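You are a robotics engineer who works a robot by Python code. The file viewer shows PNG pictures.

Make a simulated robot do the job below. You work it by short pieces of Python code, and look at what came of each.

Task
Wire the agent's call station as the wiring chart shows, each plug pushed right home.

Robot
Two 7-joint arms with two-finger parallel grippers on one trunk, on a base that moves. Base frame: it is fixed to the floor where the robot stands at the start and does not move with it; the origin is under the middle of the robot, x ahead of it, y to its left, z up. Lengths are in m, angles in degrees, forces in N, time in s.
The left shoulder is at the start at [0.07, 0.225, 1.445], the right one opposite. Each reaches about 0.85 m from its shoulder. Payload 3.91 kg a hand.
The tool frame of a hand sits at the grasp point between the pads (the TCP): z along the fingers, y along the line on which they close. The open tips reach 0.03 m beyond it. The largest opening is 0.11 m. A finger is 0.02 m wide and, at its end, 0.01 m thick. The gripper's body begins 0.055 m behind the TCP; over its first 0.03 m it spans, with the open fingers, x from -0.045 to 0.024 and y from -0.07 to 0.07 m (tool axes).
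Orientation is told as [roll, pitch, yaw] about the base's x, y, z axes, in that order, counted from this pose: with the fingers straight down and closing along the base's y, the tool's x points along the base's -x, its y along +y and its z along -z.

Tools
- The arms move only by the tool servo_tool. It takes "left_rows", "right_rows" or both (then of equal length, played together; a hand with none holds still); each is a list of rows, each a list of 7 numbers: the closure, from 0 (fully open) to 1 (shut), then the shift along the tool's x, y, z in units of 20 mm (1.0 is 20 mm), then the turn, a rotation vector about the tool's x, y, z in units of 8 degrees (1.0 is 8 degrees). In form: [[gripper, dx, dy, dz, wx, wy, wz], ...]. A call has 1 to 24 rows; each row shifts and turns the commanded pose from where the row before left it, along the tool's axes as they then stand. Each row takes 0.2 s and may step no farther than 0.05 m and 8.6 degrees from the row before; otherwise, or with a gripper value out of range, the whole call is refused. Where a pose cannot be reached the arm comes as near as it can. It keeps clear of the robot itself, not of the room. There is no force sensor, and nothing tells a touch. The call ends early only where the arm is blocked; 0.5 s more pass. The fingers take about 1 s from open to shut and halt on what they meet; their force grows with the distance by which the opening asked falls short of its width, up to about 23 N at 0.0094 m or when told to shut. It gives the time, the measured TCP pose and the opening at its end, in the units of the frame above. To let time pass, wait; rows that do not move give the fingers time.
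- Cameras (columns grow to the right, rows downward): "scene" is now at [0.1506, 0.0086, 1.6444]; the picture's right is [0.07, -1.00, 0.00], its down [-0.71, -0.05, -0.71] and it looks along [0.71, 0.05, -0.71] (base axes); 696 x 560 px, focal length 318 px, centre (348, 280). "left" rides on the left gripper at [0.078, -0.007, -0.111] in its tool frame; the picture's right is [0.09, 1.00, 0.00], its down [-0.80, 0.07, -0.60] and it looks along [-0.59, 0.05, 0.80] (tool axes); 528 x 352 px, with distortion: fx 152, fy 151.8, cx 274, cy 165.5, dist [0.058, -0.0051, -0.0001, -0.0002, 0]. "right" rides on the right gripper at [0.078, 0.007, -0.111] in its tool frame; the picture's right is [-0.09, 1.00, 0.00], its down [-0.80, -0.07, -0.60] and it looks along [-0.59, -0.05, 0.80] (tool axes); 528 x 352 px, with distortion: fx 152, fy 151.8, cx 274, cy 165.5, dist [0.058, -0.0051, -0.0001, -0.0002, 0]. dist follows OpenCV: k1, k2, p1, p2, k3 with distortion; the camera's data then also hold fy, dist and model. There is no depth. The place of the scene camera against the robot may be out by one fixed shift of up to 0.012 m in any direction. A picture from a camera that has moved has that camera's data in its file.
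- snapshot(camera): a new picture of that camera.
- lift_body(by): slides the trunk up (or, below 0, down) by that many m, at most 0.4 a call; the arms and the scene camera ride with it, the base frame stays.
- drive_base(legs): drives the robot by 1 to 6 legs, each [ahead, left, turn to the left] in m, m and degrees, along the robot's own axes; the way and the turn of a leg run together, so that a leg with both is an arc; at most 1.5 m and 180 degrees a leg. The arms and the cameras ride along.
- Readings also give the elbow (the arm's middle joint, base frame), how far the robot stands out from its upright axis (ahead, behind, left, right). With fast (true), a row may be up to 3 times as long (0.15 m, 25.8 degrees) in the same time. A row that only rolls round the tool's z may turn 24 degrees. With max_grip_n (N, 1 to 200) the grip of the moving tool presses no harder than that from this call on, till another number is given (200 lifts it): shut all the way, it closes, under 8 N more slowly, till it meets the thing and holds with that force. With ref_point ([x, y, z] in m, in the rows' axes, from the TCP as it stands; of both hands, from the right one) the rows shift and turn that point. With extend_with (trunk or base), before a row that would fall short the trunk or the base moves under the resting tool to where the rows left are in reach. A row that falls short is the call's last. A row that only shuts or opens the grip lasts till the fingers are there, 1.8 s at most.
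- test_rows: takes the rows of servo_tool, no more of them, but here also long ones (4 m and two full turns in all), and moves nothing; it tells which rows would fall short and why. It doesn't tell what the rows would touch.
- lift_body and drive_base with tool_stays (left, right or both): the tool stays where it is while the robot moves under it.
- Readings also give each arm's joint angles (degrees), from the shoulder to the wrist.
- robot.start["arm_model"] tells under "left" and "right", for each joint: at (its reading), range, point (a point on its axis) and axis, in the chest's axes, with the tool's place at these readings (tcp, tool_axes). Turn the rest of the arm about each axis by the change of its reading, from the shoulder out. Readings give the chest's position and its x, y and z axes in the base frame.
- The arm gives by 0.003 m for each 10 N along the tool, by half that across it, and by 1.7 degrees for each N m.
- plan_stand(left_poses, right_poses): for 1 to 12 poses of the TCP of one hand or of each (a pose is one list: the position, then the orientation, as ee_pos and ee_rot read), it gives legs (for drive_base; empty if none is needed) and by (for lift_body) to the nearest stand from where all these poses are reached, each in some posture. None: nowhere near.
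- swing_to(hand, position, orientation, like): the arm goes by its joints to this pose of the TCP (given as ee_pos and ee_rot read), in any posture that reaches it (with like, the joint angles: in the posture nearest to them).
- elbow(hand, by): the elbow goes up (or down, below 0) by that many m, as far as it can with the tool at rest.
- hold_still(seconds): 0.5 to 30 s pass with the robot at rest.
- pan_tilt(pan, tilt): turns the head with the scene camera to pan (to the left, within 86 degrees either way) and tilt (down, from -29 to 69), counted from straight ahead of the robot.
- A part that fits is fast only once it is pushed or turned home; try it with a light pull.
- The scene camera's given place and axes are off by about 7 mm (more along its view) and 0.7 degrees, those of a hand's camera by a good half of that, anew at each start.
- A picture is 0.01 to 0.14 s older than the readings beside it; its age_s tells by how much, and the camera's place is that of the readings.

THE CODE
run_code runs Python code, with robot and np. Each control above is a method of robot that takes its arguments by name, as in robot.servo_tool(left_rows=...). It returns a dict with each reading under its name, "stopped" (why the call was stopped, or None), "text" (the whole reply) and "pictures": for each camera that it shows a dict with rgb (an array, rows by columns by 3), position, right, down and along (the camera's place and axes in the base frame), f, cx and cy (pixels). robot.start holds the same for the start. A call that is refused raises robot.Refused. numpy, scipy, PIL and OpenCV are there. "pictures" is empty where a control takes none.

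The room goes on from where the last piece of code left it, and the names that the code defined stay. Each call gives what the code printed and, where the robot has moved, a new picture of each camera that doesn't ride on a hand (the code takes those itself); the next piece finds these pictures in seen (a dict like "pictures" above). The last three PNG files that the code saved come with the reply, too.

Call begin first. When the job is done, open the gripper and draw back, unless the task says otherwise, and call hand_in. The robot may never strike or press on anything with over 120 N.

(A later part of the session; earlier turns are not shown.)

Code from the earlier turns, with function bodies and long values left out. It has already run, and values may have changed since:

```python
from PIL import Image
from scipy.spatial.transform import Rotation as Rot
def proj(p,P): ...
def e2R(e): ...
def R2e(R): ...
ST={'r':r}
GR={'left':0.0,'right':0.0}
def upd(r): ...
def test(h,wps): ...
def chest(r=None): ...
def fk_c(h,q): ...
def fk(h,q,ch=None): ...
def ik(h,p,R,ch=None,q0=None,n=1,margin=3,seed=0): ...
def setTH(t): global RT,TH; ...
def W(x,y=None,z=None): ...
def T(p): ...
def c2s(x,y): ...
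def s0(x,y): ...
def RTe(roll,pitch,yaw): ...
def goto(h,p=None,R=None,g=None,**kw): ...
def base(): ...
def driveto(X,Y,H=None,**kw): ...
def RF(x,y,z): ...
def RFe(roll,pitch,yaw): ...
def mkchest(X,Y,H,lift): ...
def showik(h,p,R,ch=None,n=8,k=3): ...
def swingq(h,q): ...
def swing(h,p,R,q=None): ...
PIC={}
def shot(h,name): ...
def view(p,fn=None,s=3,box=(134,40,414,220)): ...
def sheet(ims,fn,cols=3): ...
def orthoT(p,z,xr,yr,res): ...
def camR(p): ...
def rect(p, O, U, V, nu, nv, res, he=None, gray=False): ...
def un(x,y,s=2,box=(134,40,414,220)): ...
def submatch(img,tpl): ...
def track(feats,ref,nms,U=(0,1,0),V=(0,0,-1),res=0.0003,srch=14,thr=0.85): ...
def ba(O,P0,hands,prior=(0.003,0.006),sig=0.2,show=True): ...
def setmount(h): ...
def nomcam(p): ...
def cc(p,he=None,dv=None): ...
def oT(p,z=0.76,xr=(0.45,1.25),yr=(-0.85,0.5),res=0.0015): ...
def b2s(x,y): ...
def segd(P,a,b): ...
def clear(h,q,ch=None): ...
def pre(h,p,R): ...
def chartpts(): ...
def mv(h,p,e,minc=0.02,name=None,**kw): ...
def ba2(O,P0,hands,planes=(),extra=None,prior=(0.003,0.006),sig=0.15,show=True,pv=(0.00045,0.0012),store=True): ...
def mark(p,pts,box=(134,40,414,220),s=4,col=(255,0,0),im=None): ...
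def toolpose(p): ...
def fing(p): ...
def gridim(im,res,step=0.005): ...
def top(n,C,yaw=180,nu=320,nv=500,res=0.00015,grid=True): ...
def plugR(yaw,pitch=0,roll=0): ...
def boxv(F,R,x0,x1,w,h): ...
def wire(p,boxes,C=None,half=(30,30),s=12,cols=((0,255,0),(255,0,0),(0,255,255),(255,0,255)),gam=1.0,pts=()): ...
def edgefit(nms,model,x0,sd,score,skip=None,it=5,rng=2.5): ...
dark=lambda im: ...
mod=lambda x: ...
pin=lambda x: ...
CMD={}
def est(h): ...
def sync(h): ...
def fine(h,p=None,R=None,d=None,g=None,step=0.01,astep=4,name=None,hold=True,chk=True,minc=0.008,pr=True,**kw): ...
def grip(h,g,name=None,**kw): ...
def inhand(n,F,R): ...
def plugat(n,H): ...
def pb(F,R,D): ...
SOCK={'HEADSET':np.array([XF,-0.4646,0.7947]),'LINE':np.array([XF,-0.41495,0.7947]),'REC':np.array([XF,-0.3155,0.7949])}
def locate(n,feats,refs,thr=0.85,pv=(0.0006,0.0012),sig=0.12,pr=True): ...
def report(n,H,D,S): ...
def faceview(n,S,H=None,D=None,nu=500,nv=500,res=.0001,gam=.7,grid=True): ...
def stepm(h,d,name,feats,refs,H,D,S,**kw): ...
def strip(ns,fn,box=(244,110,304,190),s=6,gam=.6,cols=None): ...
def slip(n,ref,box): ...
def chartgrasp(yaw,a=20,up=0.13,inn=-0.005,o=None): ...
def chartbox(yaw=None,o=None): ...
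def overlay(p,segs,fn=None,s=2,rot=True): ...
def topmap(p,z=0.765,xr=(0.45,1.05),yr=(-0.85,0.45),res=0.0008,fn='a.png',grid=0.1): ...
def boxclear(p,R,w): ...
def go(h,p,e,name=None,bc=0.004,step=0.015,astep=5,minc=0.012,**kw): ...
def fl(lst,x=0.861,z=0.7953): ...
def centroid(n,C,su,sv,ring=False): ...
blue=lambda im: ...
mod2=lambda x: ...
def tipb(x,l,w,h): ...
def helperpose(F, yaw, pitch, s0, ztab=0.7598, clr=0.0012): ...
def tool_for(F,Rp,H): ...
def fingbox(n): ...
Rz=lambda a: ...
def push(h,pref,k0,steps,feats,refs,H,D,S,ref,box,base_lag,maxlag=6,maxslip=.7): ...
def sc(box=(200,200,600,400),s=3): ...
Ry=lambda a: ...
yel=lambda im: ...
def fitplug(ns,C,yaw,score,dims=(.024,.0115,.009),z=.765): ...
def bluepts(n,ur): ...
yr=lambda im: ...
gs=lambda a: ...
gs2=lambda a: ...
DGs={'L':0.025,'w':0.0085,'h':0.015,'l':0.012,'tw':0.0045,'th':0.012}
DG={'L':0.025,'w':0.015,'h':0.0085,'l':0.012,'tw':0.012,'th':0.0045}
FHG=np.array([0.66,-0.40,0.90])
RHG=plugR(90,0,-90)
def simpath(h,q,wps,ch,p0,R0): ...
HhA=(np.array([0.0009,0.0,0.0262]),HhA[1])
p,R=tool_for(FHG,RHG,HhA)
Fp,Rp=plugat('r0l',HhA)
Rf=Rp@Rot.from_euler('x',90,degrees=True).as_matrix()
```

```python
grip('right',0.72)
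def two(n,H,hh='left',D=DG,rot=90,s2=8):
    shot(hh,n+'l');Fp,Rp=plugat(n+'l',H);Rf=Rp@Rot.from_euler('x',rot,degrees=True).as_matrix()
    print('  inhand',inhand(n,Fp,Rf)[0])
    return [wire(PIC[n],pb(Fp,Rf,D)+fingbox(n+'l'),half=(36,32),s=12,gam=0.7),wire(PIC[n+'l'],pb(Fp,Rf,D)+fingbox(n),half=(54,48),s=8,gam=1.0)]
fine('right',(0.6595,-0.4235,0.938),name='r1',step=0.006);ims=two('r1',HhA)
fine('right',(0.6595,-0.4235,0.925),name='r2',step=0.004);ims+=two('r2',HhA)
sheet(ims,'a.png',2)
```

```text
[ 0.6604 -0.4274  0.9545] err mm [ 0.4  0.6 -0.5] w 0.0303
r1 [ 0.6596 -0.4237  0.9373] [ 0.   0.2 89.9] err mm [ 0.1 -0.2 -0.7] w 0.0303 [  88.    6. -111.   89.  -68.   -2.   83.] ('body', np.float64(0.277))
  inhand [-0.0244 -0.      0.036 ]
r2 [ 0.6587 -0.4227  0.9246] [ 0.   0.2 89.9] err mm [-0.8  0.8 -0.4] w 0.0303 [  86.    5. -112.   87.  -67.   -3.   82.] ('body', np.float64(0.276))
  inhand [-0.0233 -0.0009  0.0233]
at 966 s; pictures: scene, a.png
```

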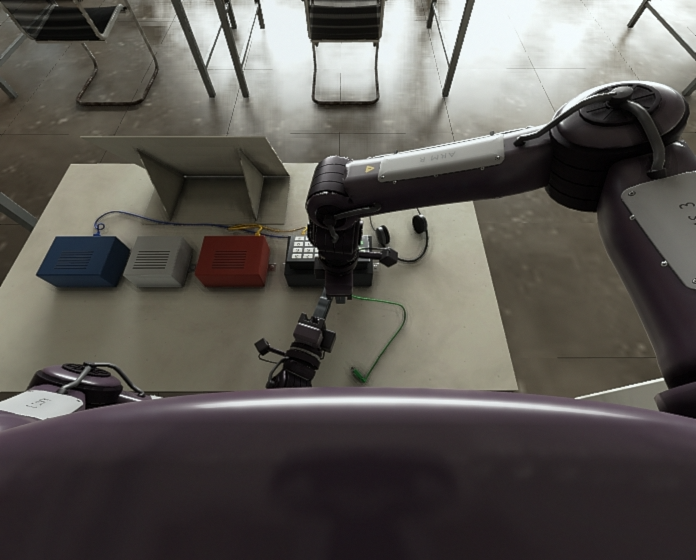

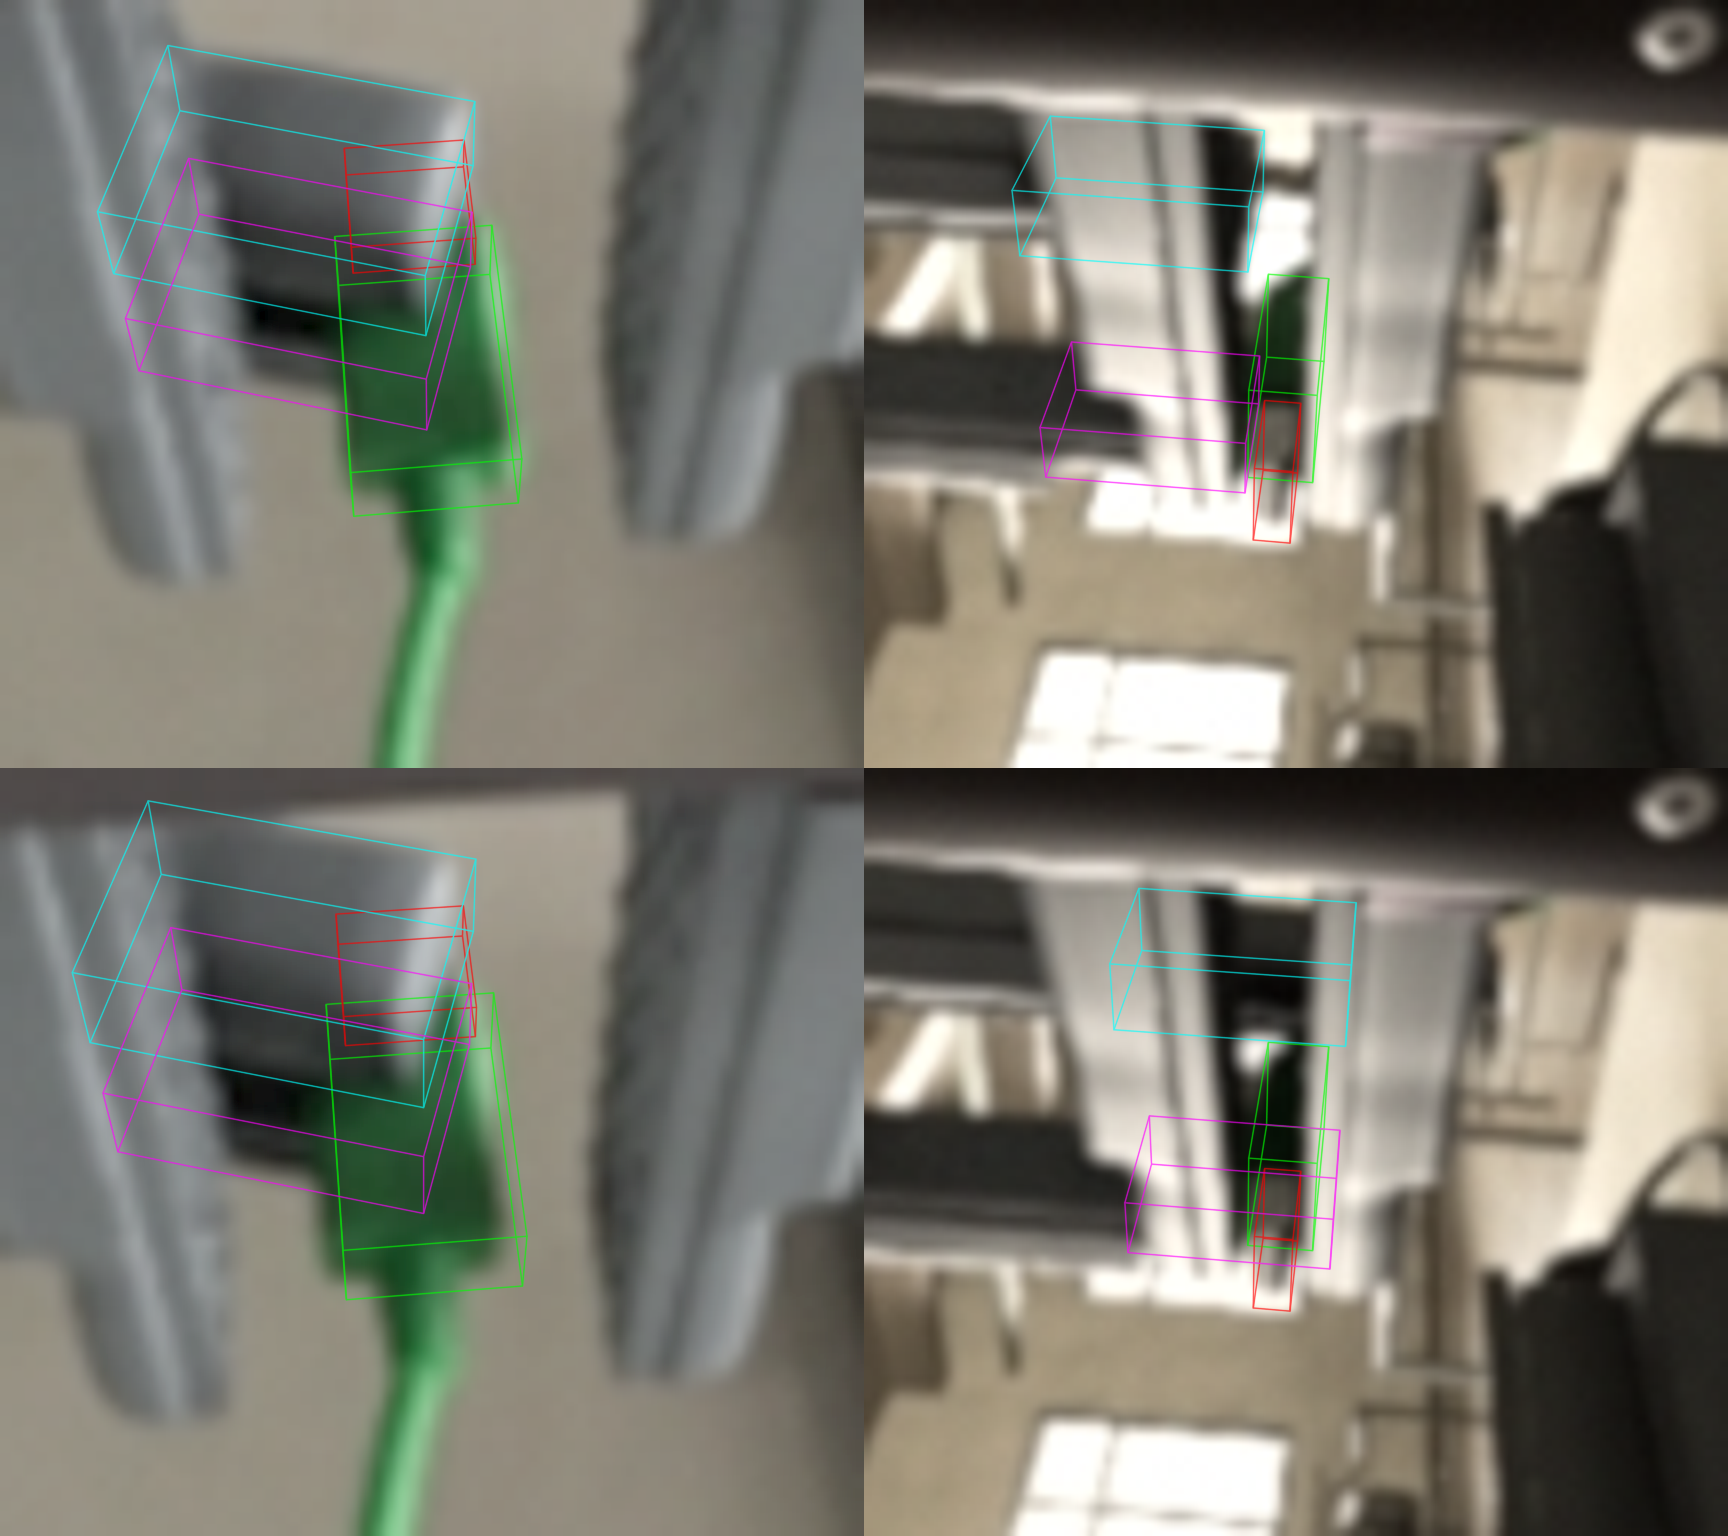

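```python
fine('right',d=[0,0.003,0.0003],name='r3',step=0.003);ims=two('r3',HhA)
grip('right',0.82);grip('right',1.0,'r4');ims+=two('r4',HhA)
sheet(ims,'a.png',2)
```

```text
r3 [ 0.6596 -0.4188  0.925 ] [-0.   0.1 89.9] err mm [ 0.1  1.7 -0.3] w 0.0303 [  86.    4. -112.   87.  -67.   -3.   82.] ('body', np.float64(0.275))
  inhand [-0.0194 -0.0001  0.0237]
 [ 0.6596 -0.419   0.9253] err mm [0.1 1.5 0. ] w 0.0196
r4 [ 0.6597 -0.4202  0.9246] err mm [ 0.2  0.3 -0.7] w 0.0148
  inhand [-0.0209  0.0002  0.0232]
at 970 s; pictures: scene, a.png
```

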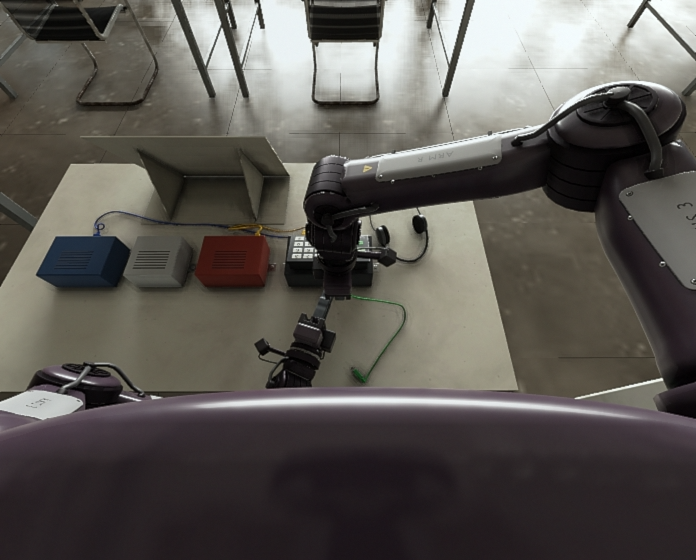

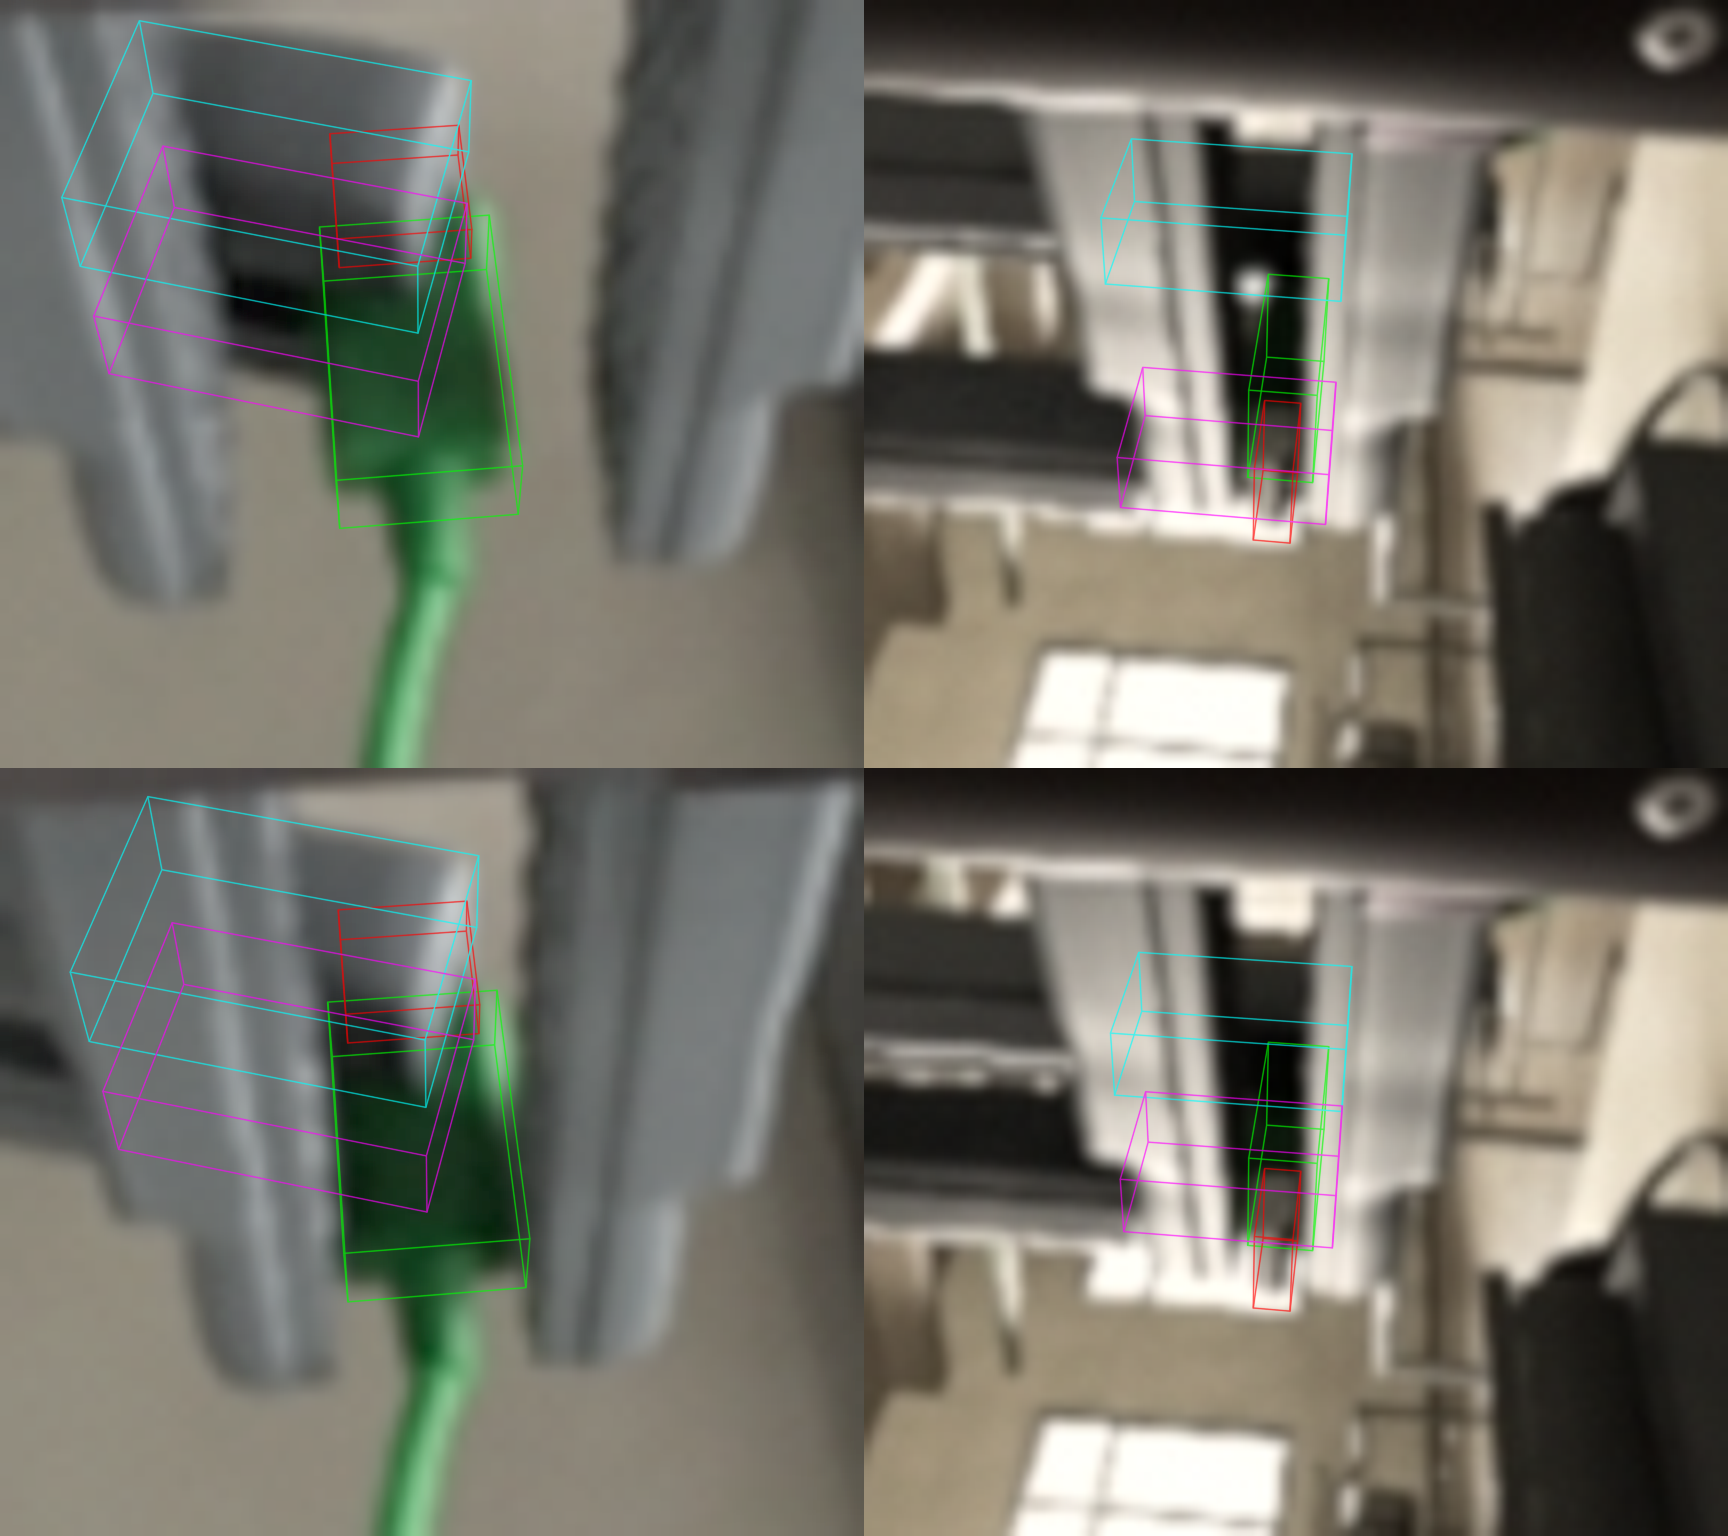

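```python
grip('left',0.80)
Rl=CMD['left'][1]
fine('left',d=-0.03*Rl[:,2]+np.array([0,0.008,0]),name='r5l',step=0.008)
grip('left',0.45,'r6l');shot('right','r6')
HG=(np.array([-0.0222,0.0002,0.0235]),np.diag([-1.,1,-1]))
DG={'L':0.0245,'w':0.0156,'h':0.0087,'l':0.012,'tw':0.012,'th':0.0045}
F,R=plugat('r6',HG)
sheet([wire(PIC['r6'],pb(F,R,DG),half=(32,32),s=13,gam=0.7),wire(PIC['r6l'],pb(F,R,DG)+fingbox('r6'),half=(32,32),s=13,gam=0.7)],'a.png',2)
```

```text
[ 0.6343 -0.3918  0.9013] err mm [-0.6  0.9  1.3] w 0.022
r5l [ 0.6057 -0.3747  0.8996] [  89.9    0.  -108.2] err mm [-0.6  0.6 -0.4] w 0.022 [  13.   35. -102.   92.   79.   -1.  -55.] ('fing', np.float64(0.356))
r6l [ 0.6056 -0.3749  0.9   ] err mm [-0.7  0.4 -0. ] w 0.0609
at 976 s; pictures: scene, a.png
```

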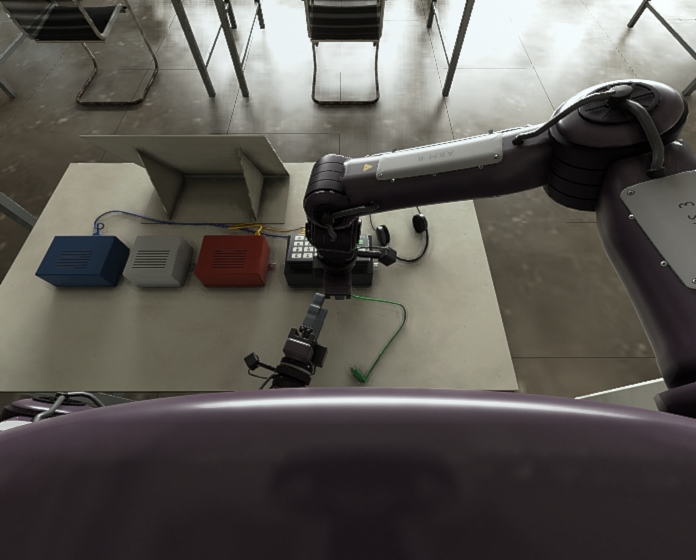

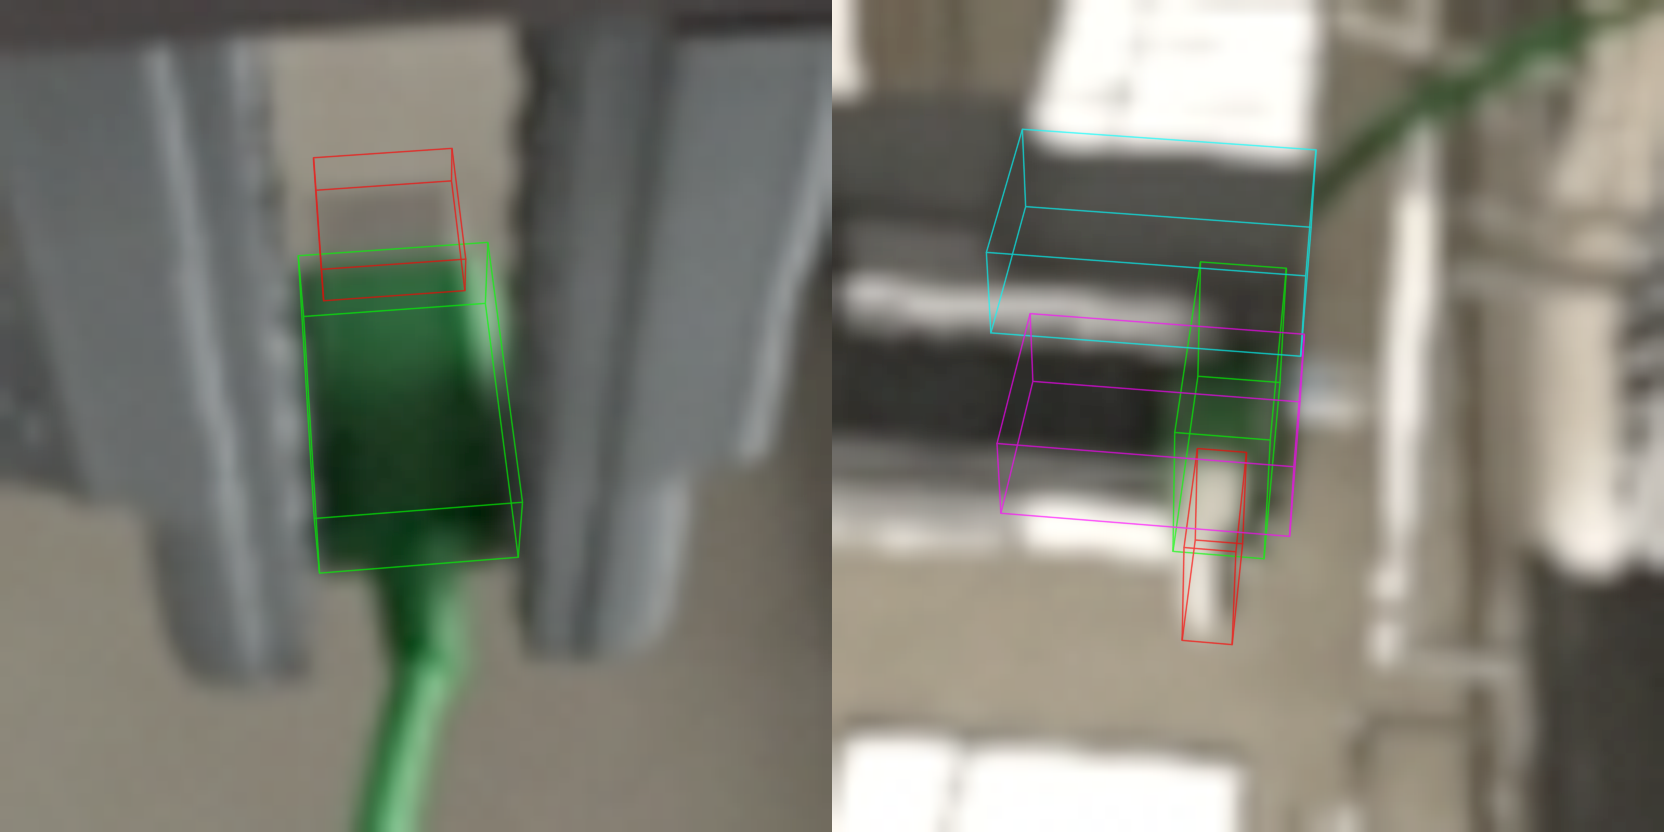

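```python
def sockviews(S,maxn=12):
    L=[]
    for n,p in PIC.items():
        if p['hand']=='scene' or n.startswith('_'): continue
        c=cc(p);cp=T(c['position']);d=cp-S;dist=np.linalg.norm(d)
        if d[0]<=0.02: continue
        uv=proj(c,W(S))
        if not(5<uv[0]<523 and 5<uv[1]<185): continue
        L.append((d[0]/dist/dist,n,d.round(3),uv.round()))
    L.sort(key=lambda t:-t[0]);return L[:maxn]
ims=[]
for k in ['RUSB','CUSB']:
    S_=np.array(SOCK[k])
    for s,n,d,uv in sockviews(S_,12):
        print(k,n,round(s,1),d,uv)
        im=rect(PIC[n],S_,(0,1,0),(0,0,-1),140,100,0.0002).astype(np.float32)
        im=np.clip(im/np.percentile(im,98),0,1)**0.7*255
        ims.append(Image.fromarray(im.astype(np.uint8)).resize((308,220),Image.BICUBIC))
sheet(ims,'a.png',6)
```

```text
RUSB g5 4.4 [0.117 0.001 0.112] [283. 165.]
RUSB g4 4.3 [ 0.117 -0.038  0.111] [247. 169.]
RUSB g6 3.8 [0.113 0.057 0.118] [336. 161.]
RUSB g2 3.4 [ 0.108 -0.061  0.128] [227. 167.]
RUSB g7 3.1 [0.117 0.106 0.112] [390. 158.]
RUSB g1 3.0 [ 0.099 -0.017  0.153] [269. 158.]
RUSB z16 2.8 [ 0.111 -0.094  0.135] [179. 166.]
RUSB z17 2.8 [ 0.108 -0.093  0.136] [180. 164.]
RUSB z18 2.8 [ 0.105 -0.093  0.135] [179. 161.]
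RUSB z19 2.7 [ 0.102 -0.093  0.136] [179. 159.]
RUSB z20 2.7 [ 0.102 -0.093  0.136] [178. 159.]
RUSB z21 2.7 [ 0.1   -0.093  0.137] [178. 157.]
CUSB g7 4.4 [ 0.117 -0.014  0.112] [269. 167.]
CUSB g6 3.7 [ 0.113 -0.064  0.118] [224. 169.]
CUSB g8 3.4 [0.093 0.005 0.136] [287. 160.]
CUSB g5 2.9 [ 0.117 -0.12   0.112] [171. 173.]
CUSB g4 2.3 [ 0.117 -0.158  0.111] [134. 177.]
CUSB rs1 1.9 [0.164 0.225 0.083] [503. 125.]
CUSB lc1 1.9 [0.165 0.227 0.077] [457. 159.]
CUSB g1 1.9 [ 0.099 -0.137  0.153] [170. 165.]
CUSB rc3 1.9 [0.238 0.257 0.052] [152. 174.]
CUSB rs7 1.9 [0.225 0.246 0.092] [457. 143.]
CUSB rc1 1.8 [0.172 0.247 0.052] [153. 168.]
CUSB rc2 1.8 [0.171 0.247 0.052] [152. 168.]
at 976 s; pictures: a.png
```

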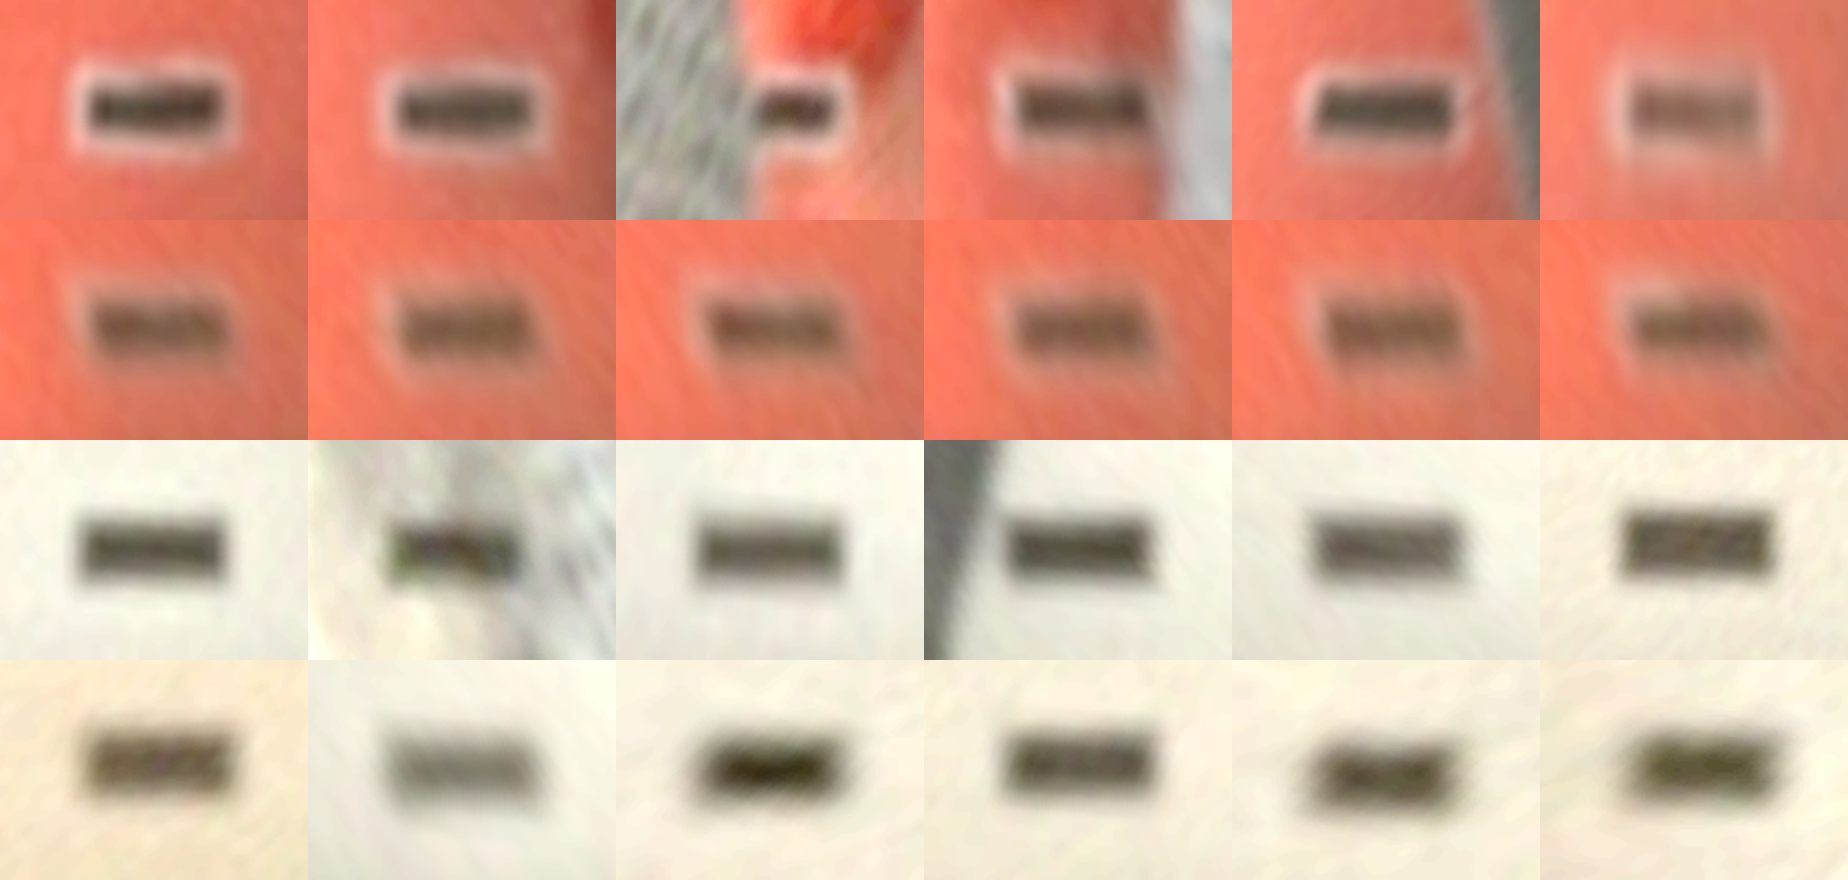

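```python
grip('left',0.3)
go('left',(0.58,-0.24,0.945),CMD['left'][1],name='_a',step=0.02)
go('right',(0.655,-0.44,0.90),(0,0,100),name='_a',step=0.015)
driveto(0.24,-0.20);sync('right');sync('left');sc() if False else None
print(CMD['right'][0])
```

```text
[ 0.6056 -0.3751  0.8993] err mm [-0.7  0.2 -0.7] w 0.0771
_a [ 0.5784 -0.2398  0.9456] [  90.    -0.2 -108.2] err mm [-1.6  0.2  0.6] w 0.0771 [ -4.  61. -83. 109.  73.  13. -50.] ('fing', np.float64(0.378))
_a [ 0.6546 -0.4392  0.8995] [ 0.1  0.  99.8] err mm [-0.4  0.8 -0.5] w 0.0148 [  86.    6. -117.   88.  -63.   -3.   72.] ('body', np.float64(0.288))
base [ 0.2401 -0.1982 -0.5   ]
[ 0.6544 -0.1925  0.8989]
at 984 s; pictures: scene
```

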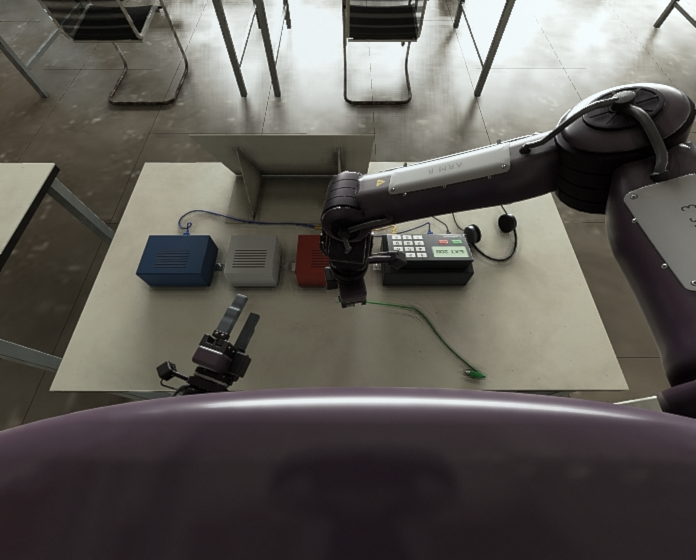

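```python
driveto(0.24,0.06);sync('right');sync('left');print(CMD['right'][0])
shot('scene','s1')
go('right',(0.66,0.05,0.92),(0,0,135),name='_a',step=0.015,astep=6)
driveto(0.245,0.06,30,tool_stays='right');sync('right');sync('left');print(CMD['right'][0],R2e(CMD['right'][1]),ST['r']['right_joint angles'],CMD['left'][0])
upd(robot.pan_tilt(pan=-35,tilt=62))
Image.fromarray(PIC['s1']['rgb']).save('a.png')
```

```text
base [ 0.2379  0.0618 -1.    ]
[0.6534 0.0672 0.8998]
_a [0.6599 0.0496 0.9191] [  0.1   0.1 134.8] err mm [-0.1 -0.4 -0.9] w 0.0148 [  93.    8. -122.   93.  -58.    2.   40.] ('cam', np.float64(0.255))
base [ 0.2453  0.0605 30.3   ]
[0.6588 0.0491 0.9191] [  0.0319   0.0516 134.907 ] [98.2, 49.6, -131.7, 120.3, -56.0, -12.4, 50.3] [0.4316 0.4092 0.9454]
at 996 s; pictures: scene, a.png
```

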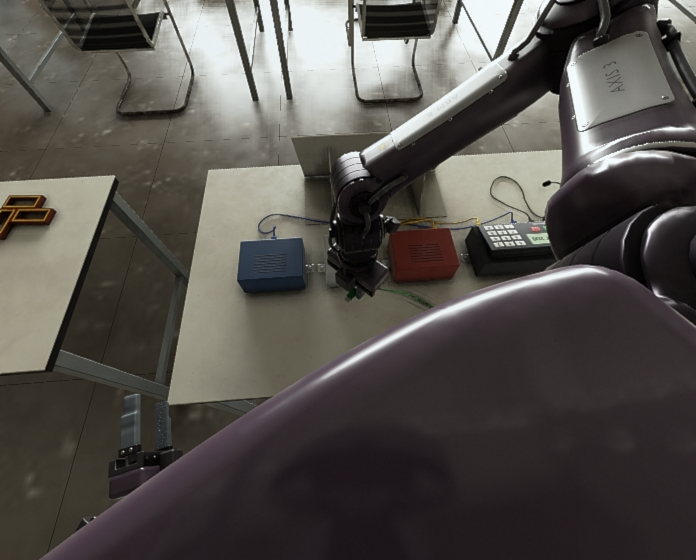

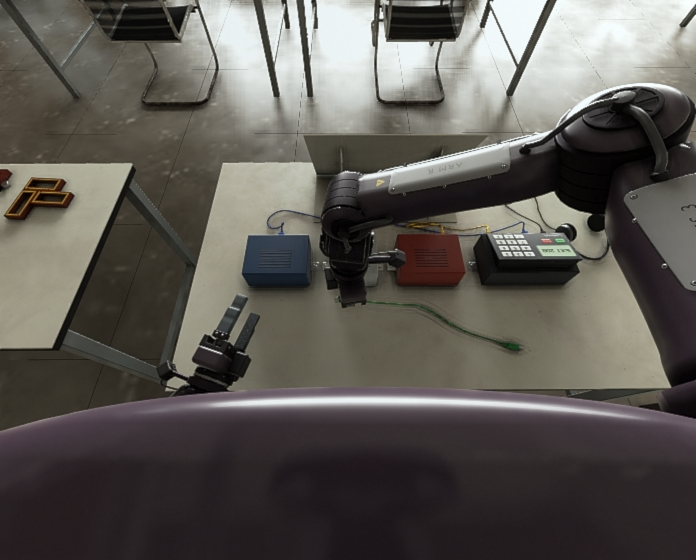

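```python
print(test('right',[(W(0.63,0.26,0.88),RT@e2R([0,0,115]))]))
go('right',(0.63,0.26,0.88),(0,0,115),name='r7',step=0.015,astep=6)
shot('scene','s2');topmap(PIC['s2'],z=0.765,xr=(0.45,1.05),yr=(-0.5,0.45),res=0.0008,fn='a.png')
view(PIC['r7'],'b.png',s=2,box=(0,0,528,352))
```

```text
every row is in reach
r7 [0.6302 0.2602 0.8803] [ -0.1   0.3 114.8] err mm [0.2 0.2 0.3] w 0.0148 [  81.   11. -114.   85.  -64.   -7.   80.] ('body', np.float64(0.304))
at 1000 s; pictures: scene, a.png, b.png
```

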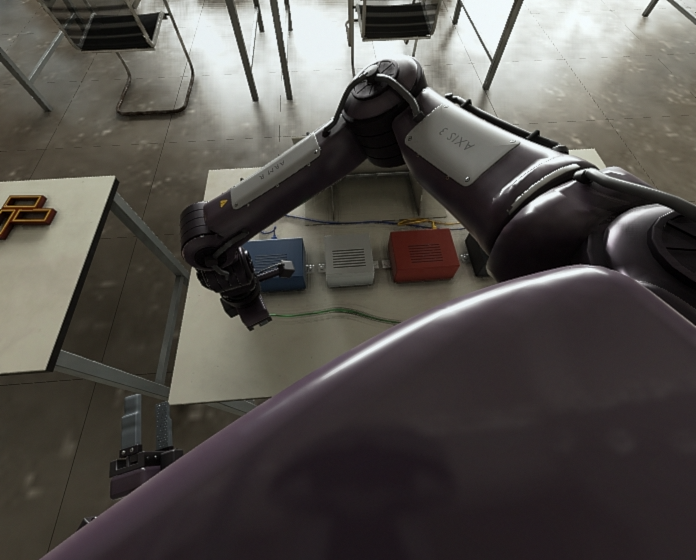

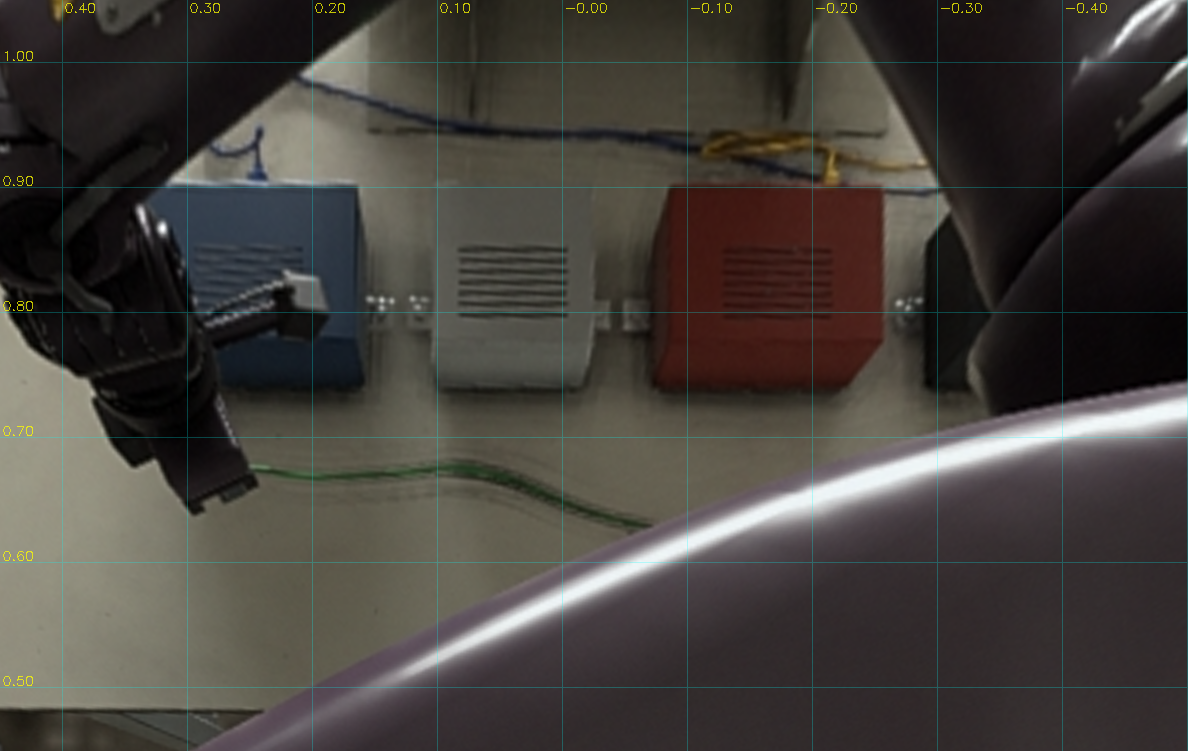

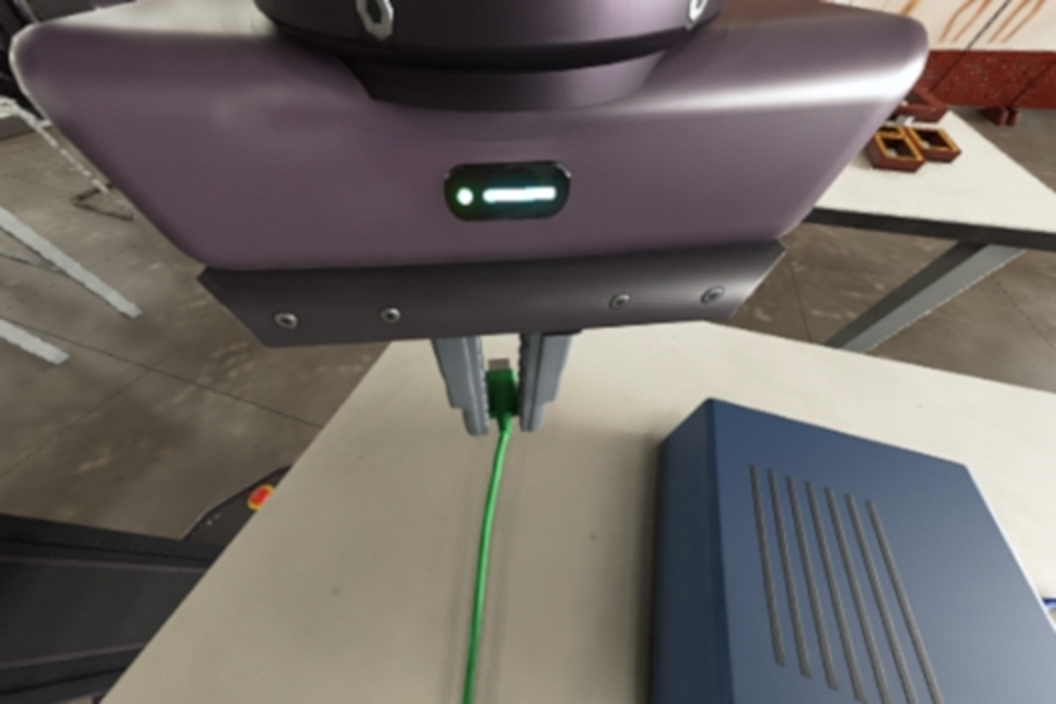

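```python
go('right',(0.65,0.15,0.95),(0,5,150),name='_a',step=0.015,astep=6)
go('right',(0.76,0.04,0.95),(0,12,180),name='r8',step=0.015,astep=6)
go('right',(0.85,0.03,0.90),(0,15,180),name='r9',step=0.012,astep=6)
sheet([view(PIC[n],s=1.8,box=(0,0,528,352)) for n in ['r8','r9']],'b.png',2)
sheet([wire(PIC[n],pb(*plugat(n,HG),DG),half=(25,28),s=12,gam=0.7) for n in ['r6','r7','r9']],'a.png',3)
```

```text
_a [0.6508 0.1506 0.9506] [ -0.    5.2 149.7] err mm [0.8 0.6 0.6] w 0.0148 [  96.   28. -121.  112.  -66.   -8.   52.] ('cam', np.float64(0.265))
r8 [0.7614 0.0388 0.95  ] [ -0.2  12.2 179.9] err mm [ 1.4 -1.2  0. ] w 0.0148 [ 100.   56. -124.  114.  -62.  -18.   -5.] ('cam', np.float64(0.163))
r9 [0.8509 0.0305 0.9007] [ -0.3  14.9 179.9] err mm [0.9 0.5 0.7] w 0.0148 [  90.   53. -122.   94.  -53.  -16.  -20.] ('cam', np.float64(0.072))
at 1009 s; pictures: scene, b.png, a.png
```

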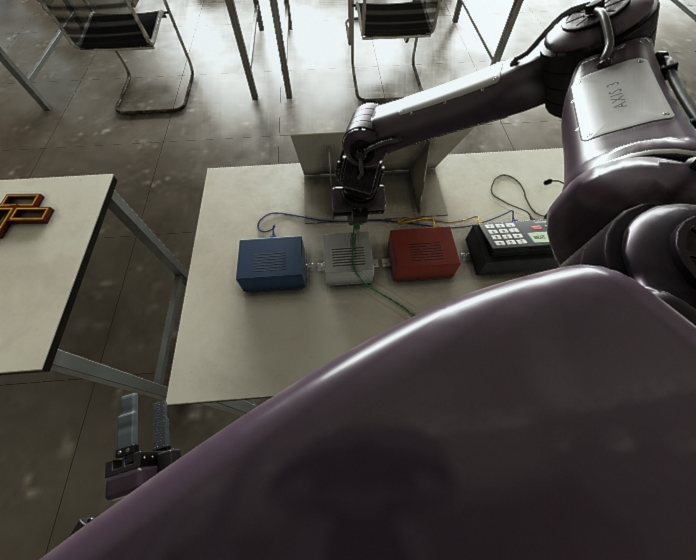

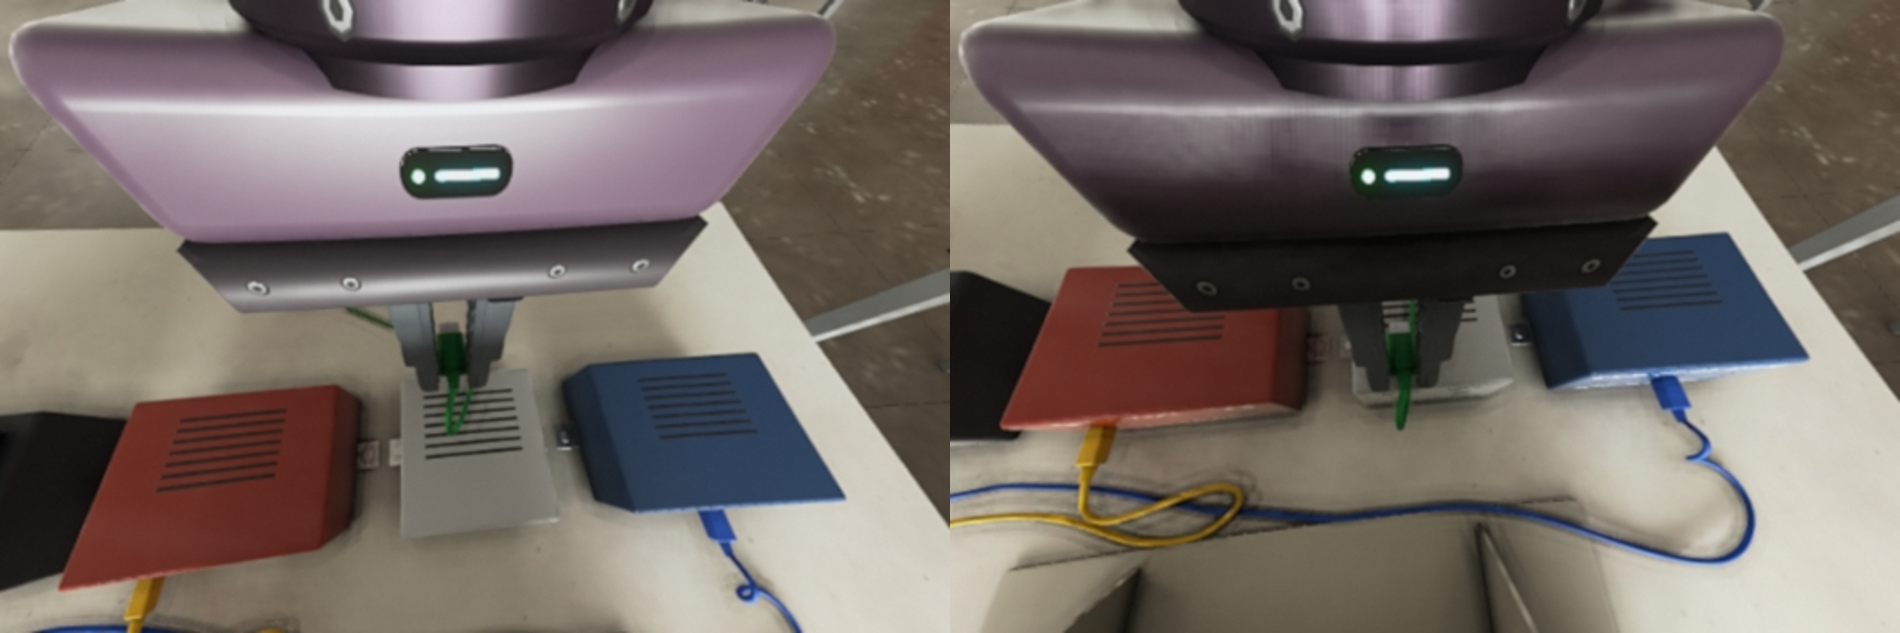

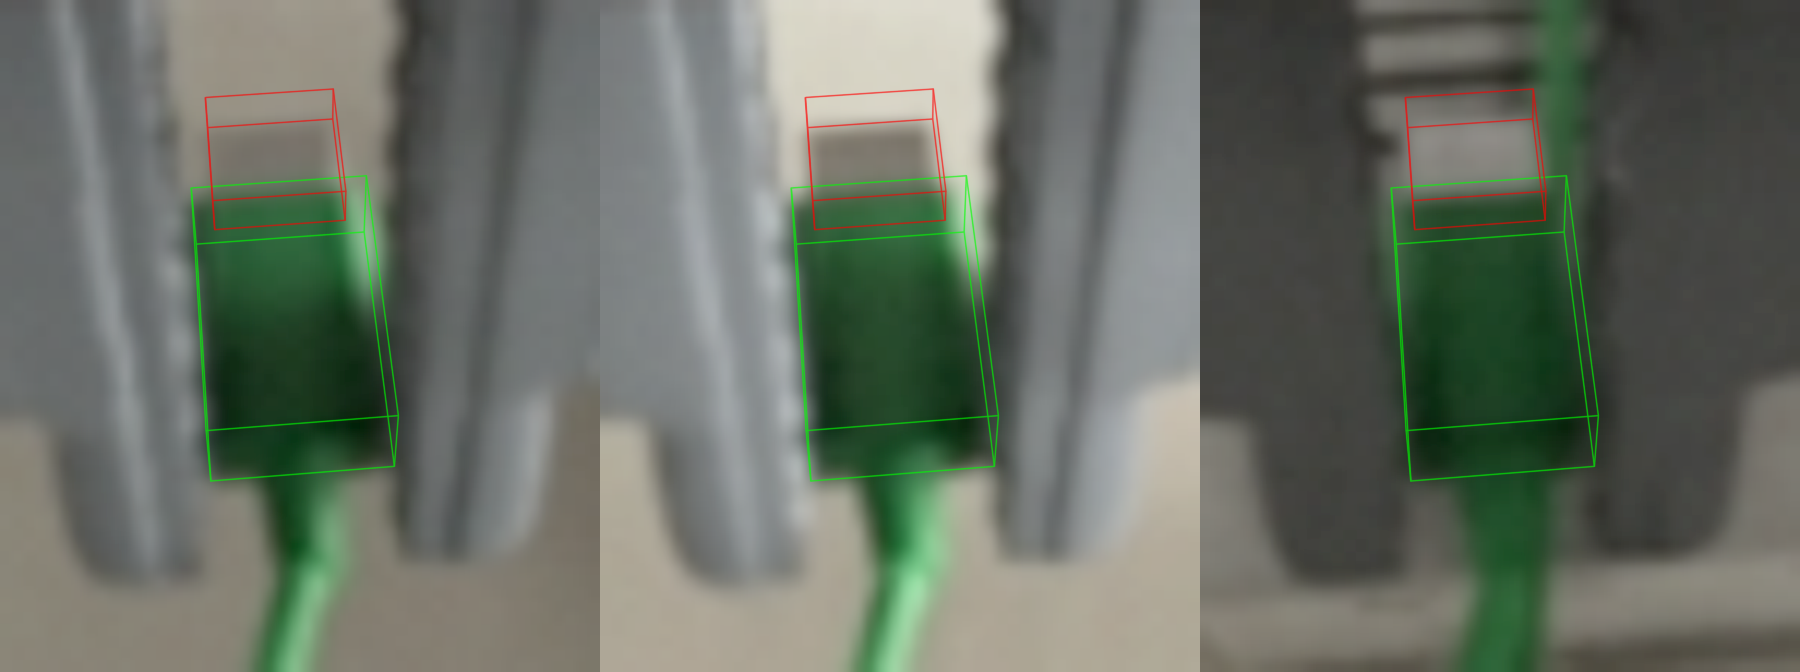

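```python
go('right',(0.865,-0.055,0.895),(0,15,180),name='r10',step=0.012,astep=6)
go('right',(0.888,-0.05,0.865),(0,12,180),name='r11',step=0.008,astep=6)
sheet([view(PIC[n],s=1.8,box=(0,0,528,352)) for n in ['r10','r11']],'b.png',2)
```

```text
r10 [ 0.8641 -0.0546  0.8952] [  0.2  15.  179.9] err mm [-0.9  0.4  0.2] w 0.0148 [  87.   66. -120.   94.  -49.  -16.  -34.] ('cam', np.float64(0.057))
r11 [ 0.8885 -0.0501  0.8648] [  0.   12.2 179.9] err mm [ 0.5 -0.1 -0.2] w 0.0148 [  83.   60. -120.   83.  -47.  -10.  -36.] ('cam', np.float64(0.033))
at 1014 s; pictures: scene, b.png
```

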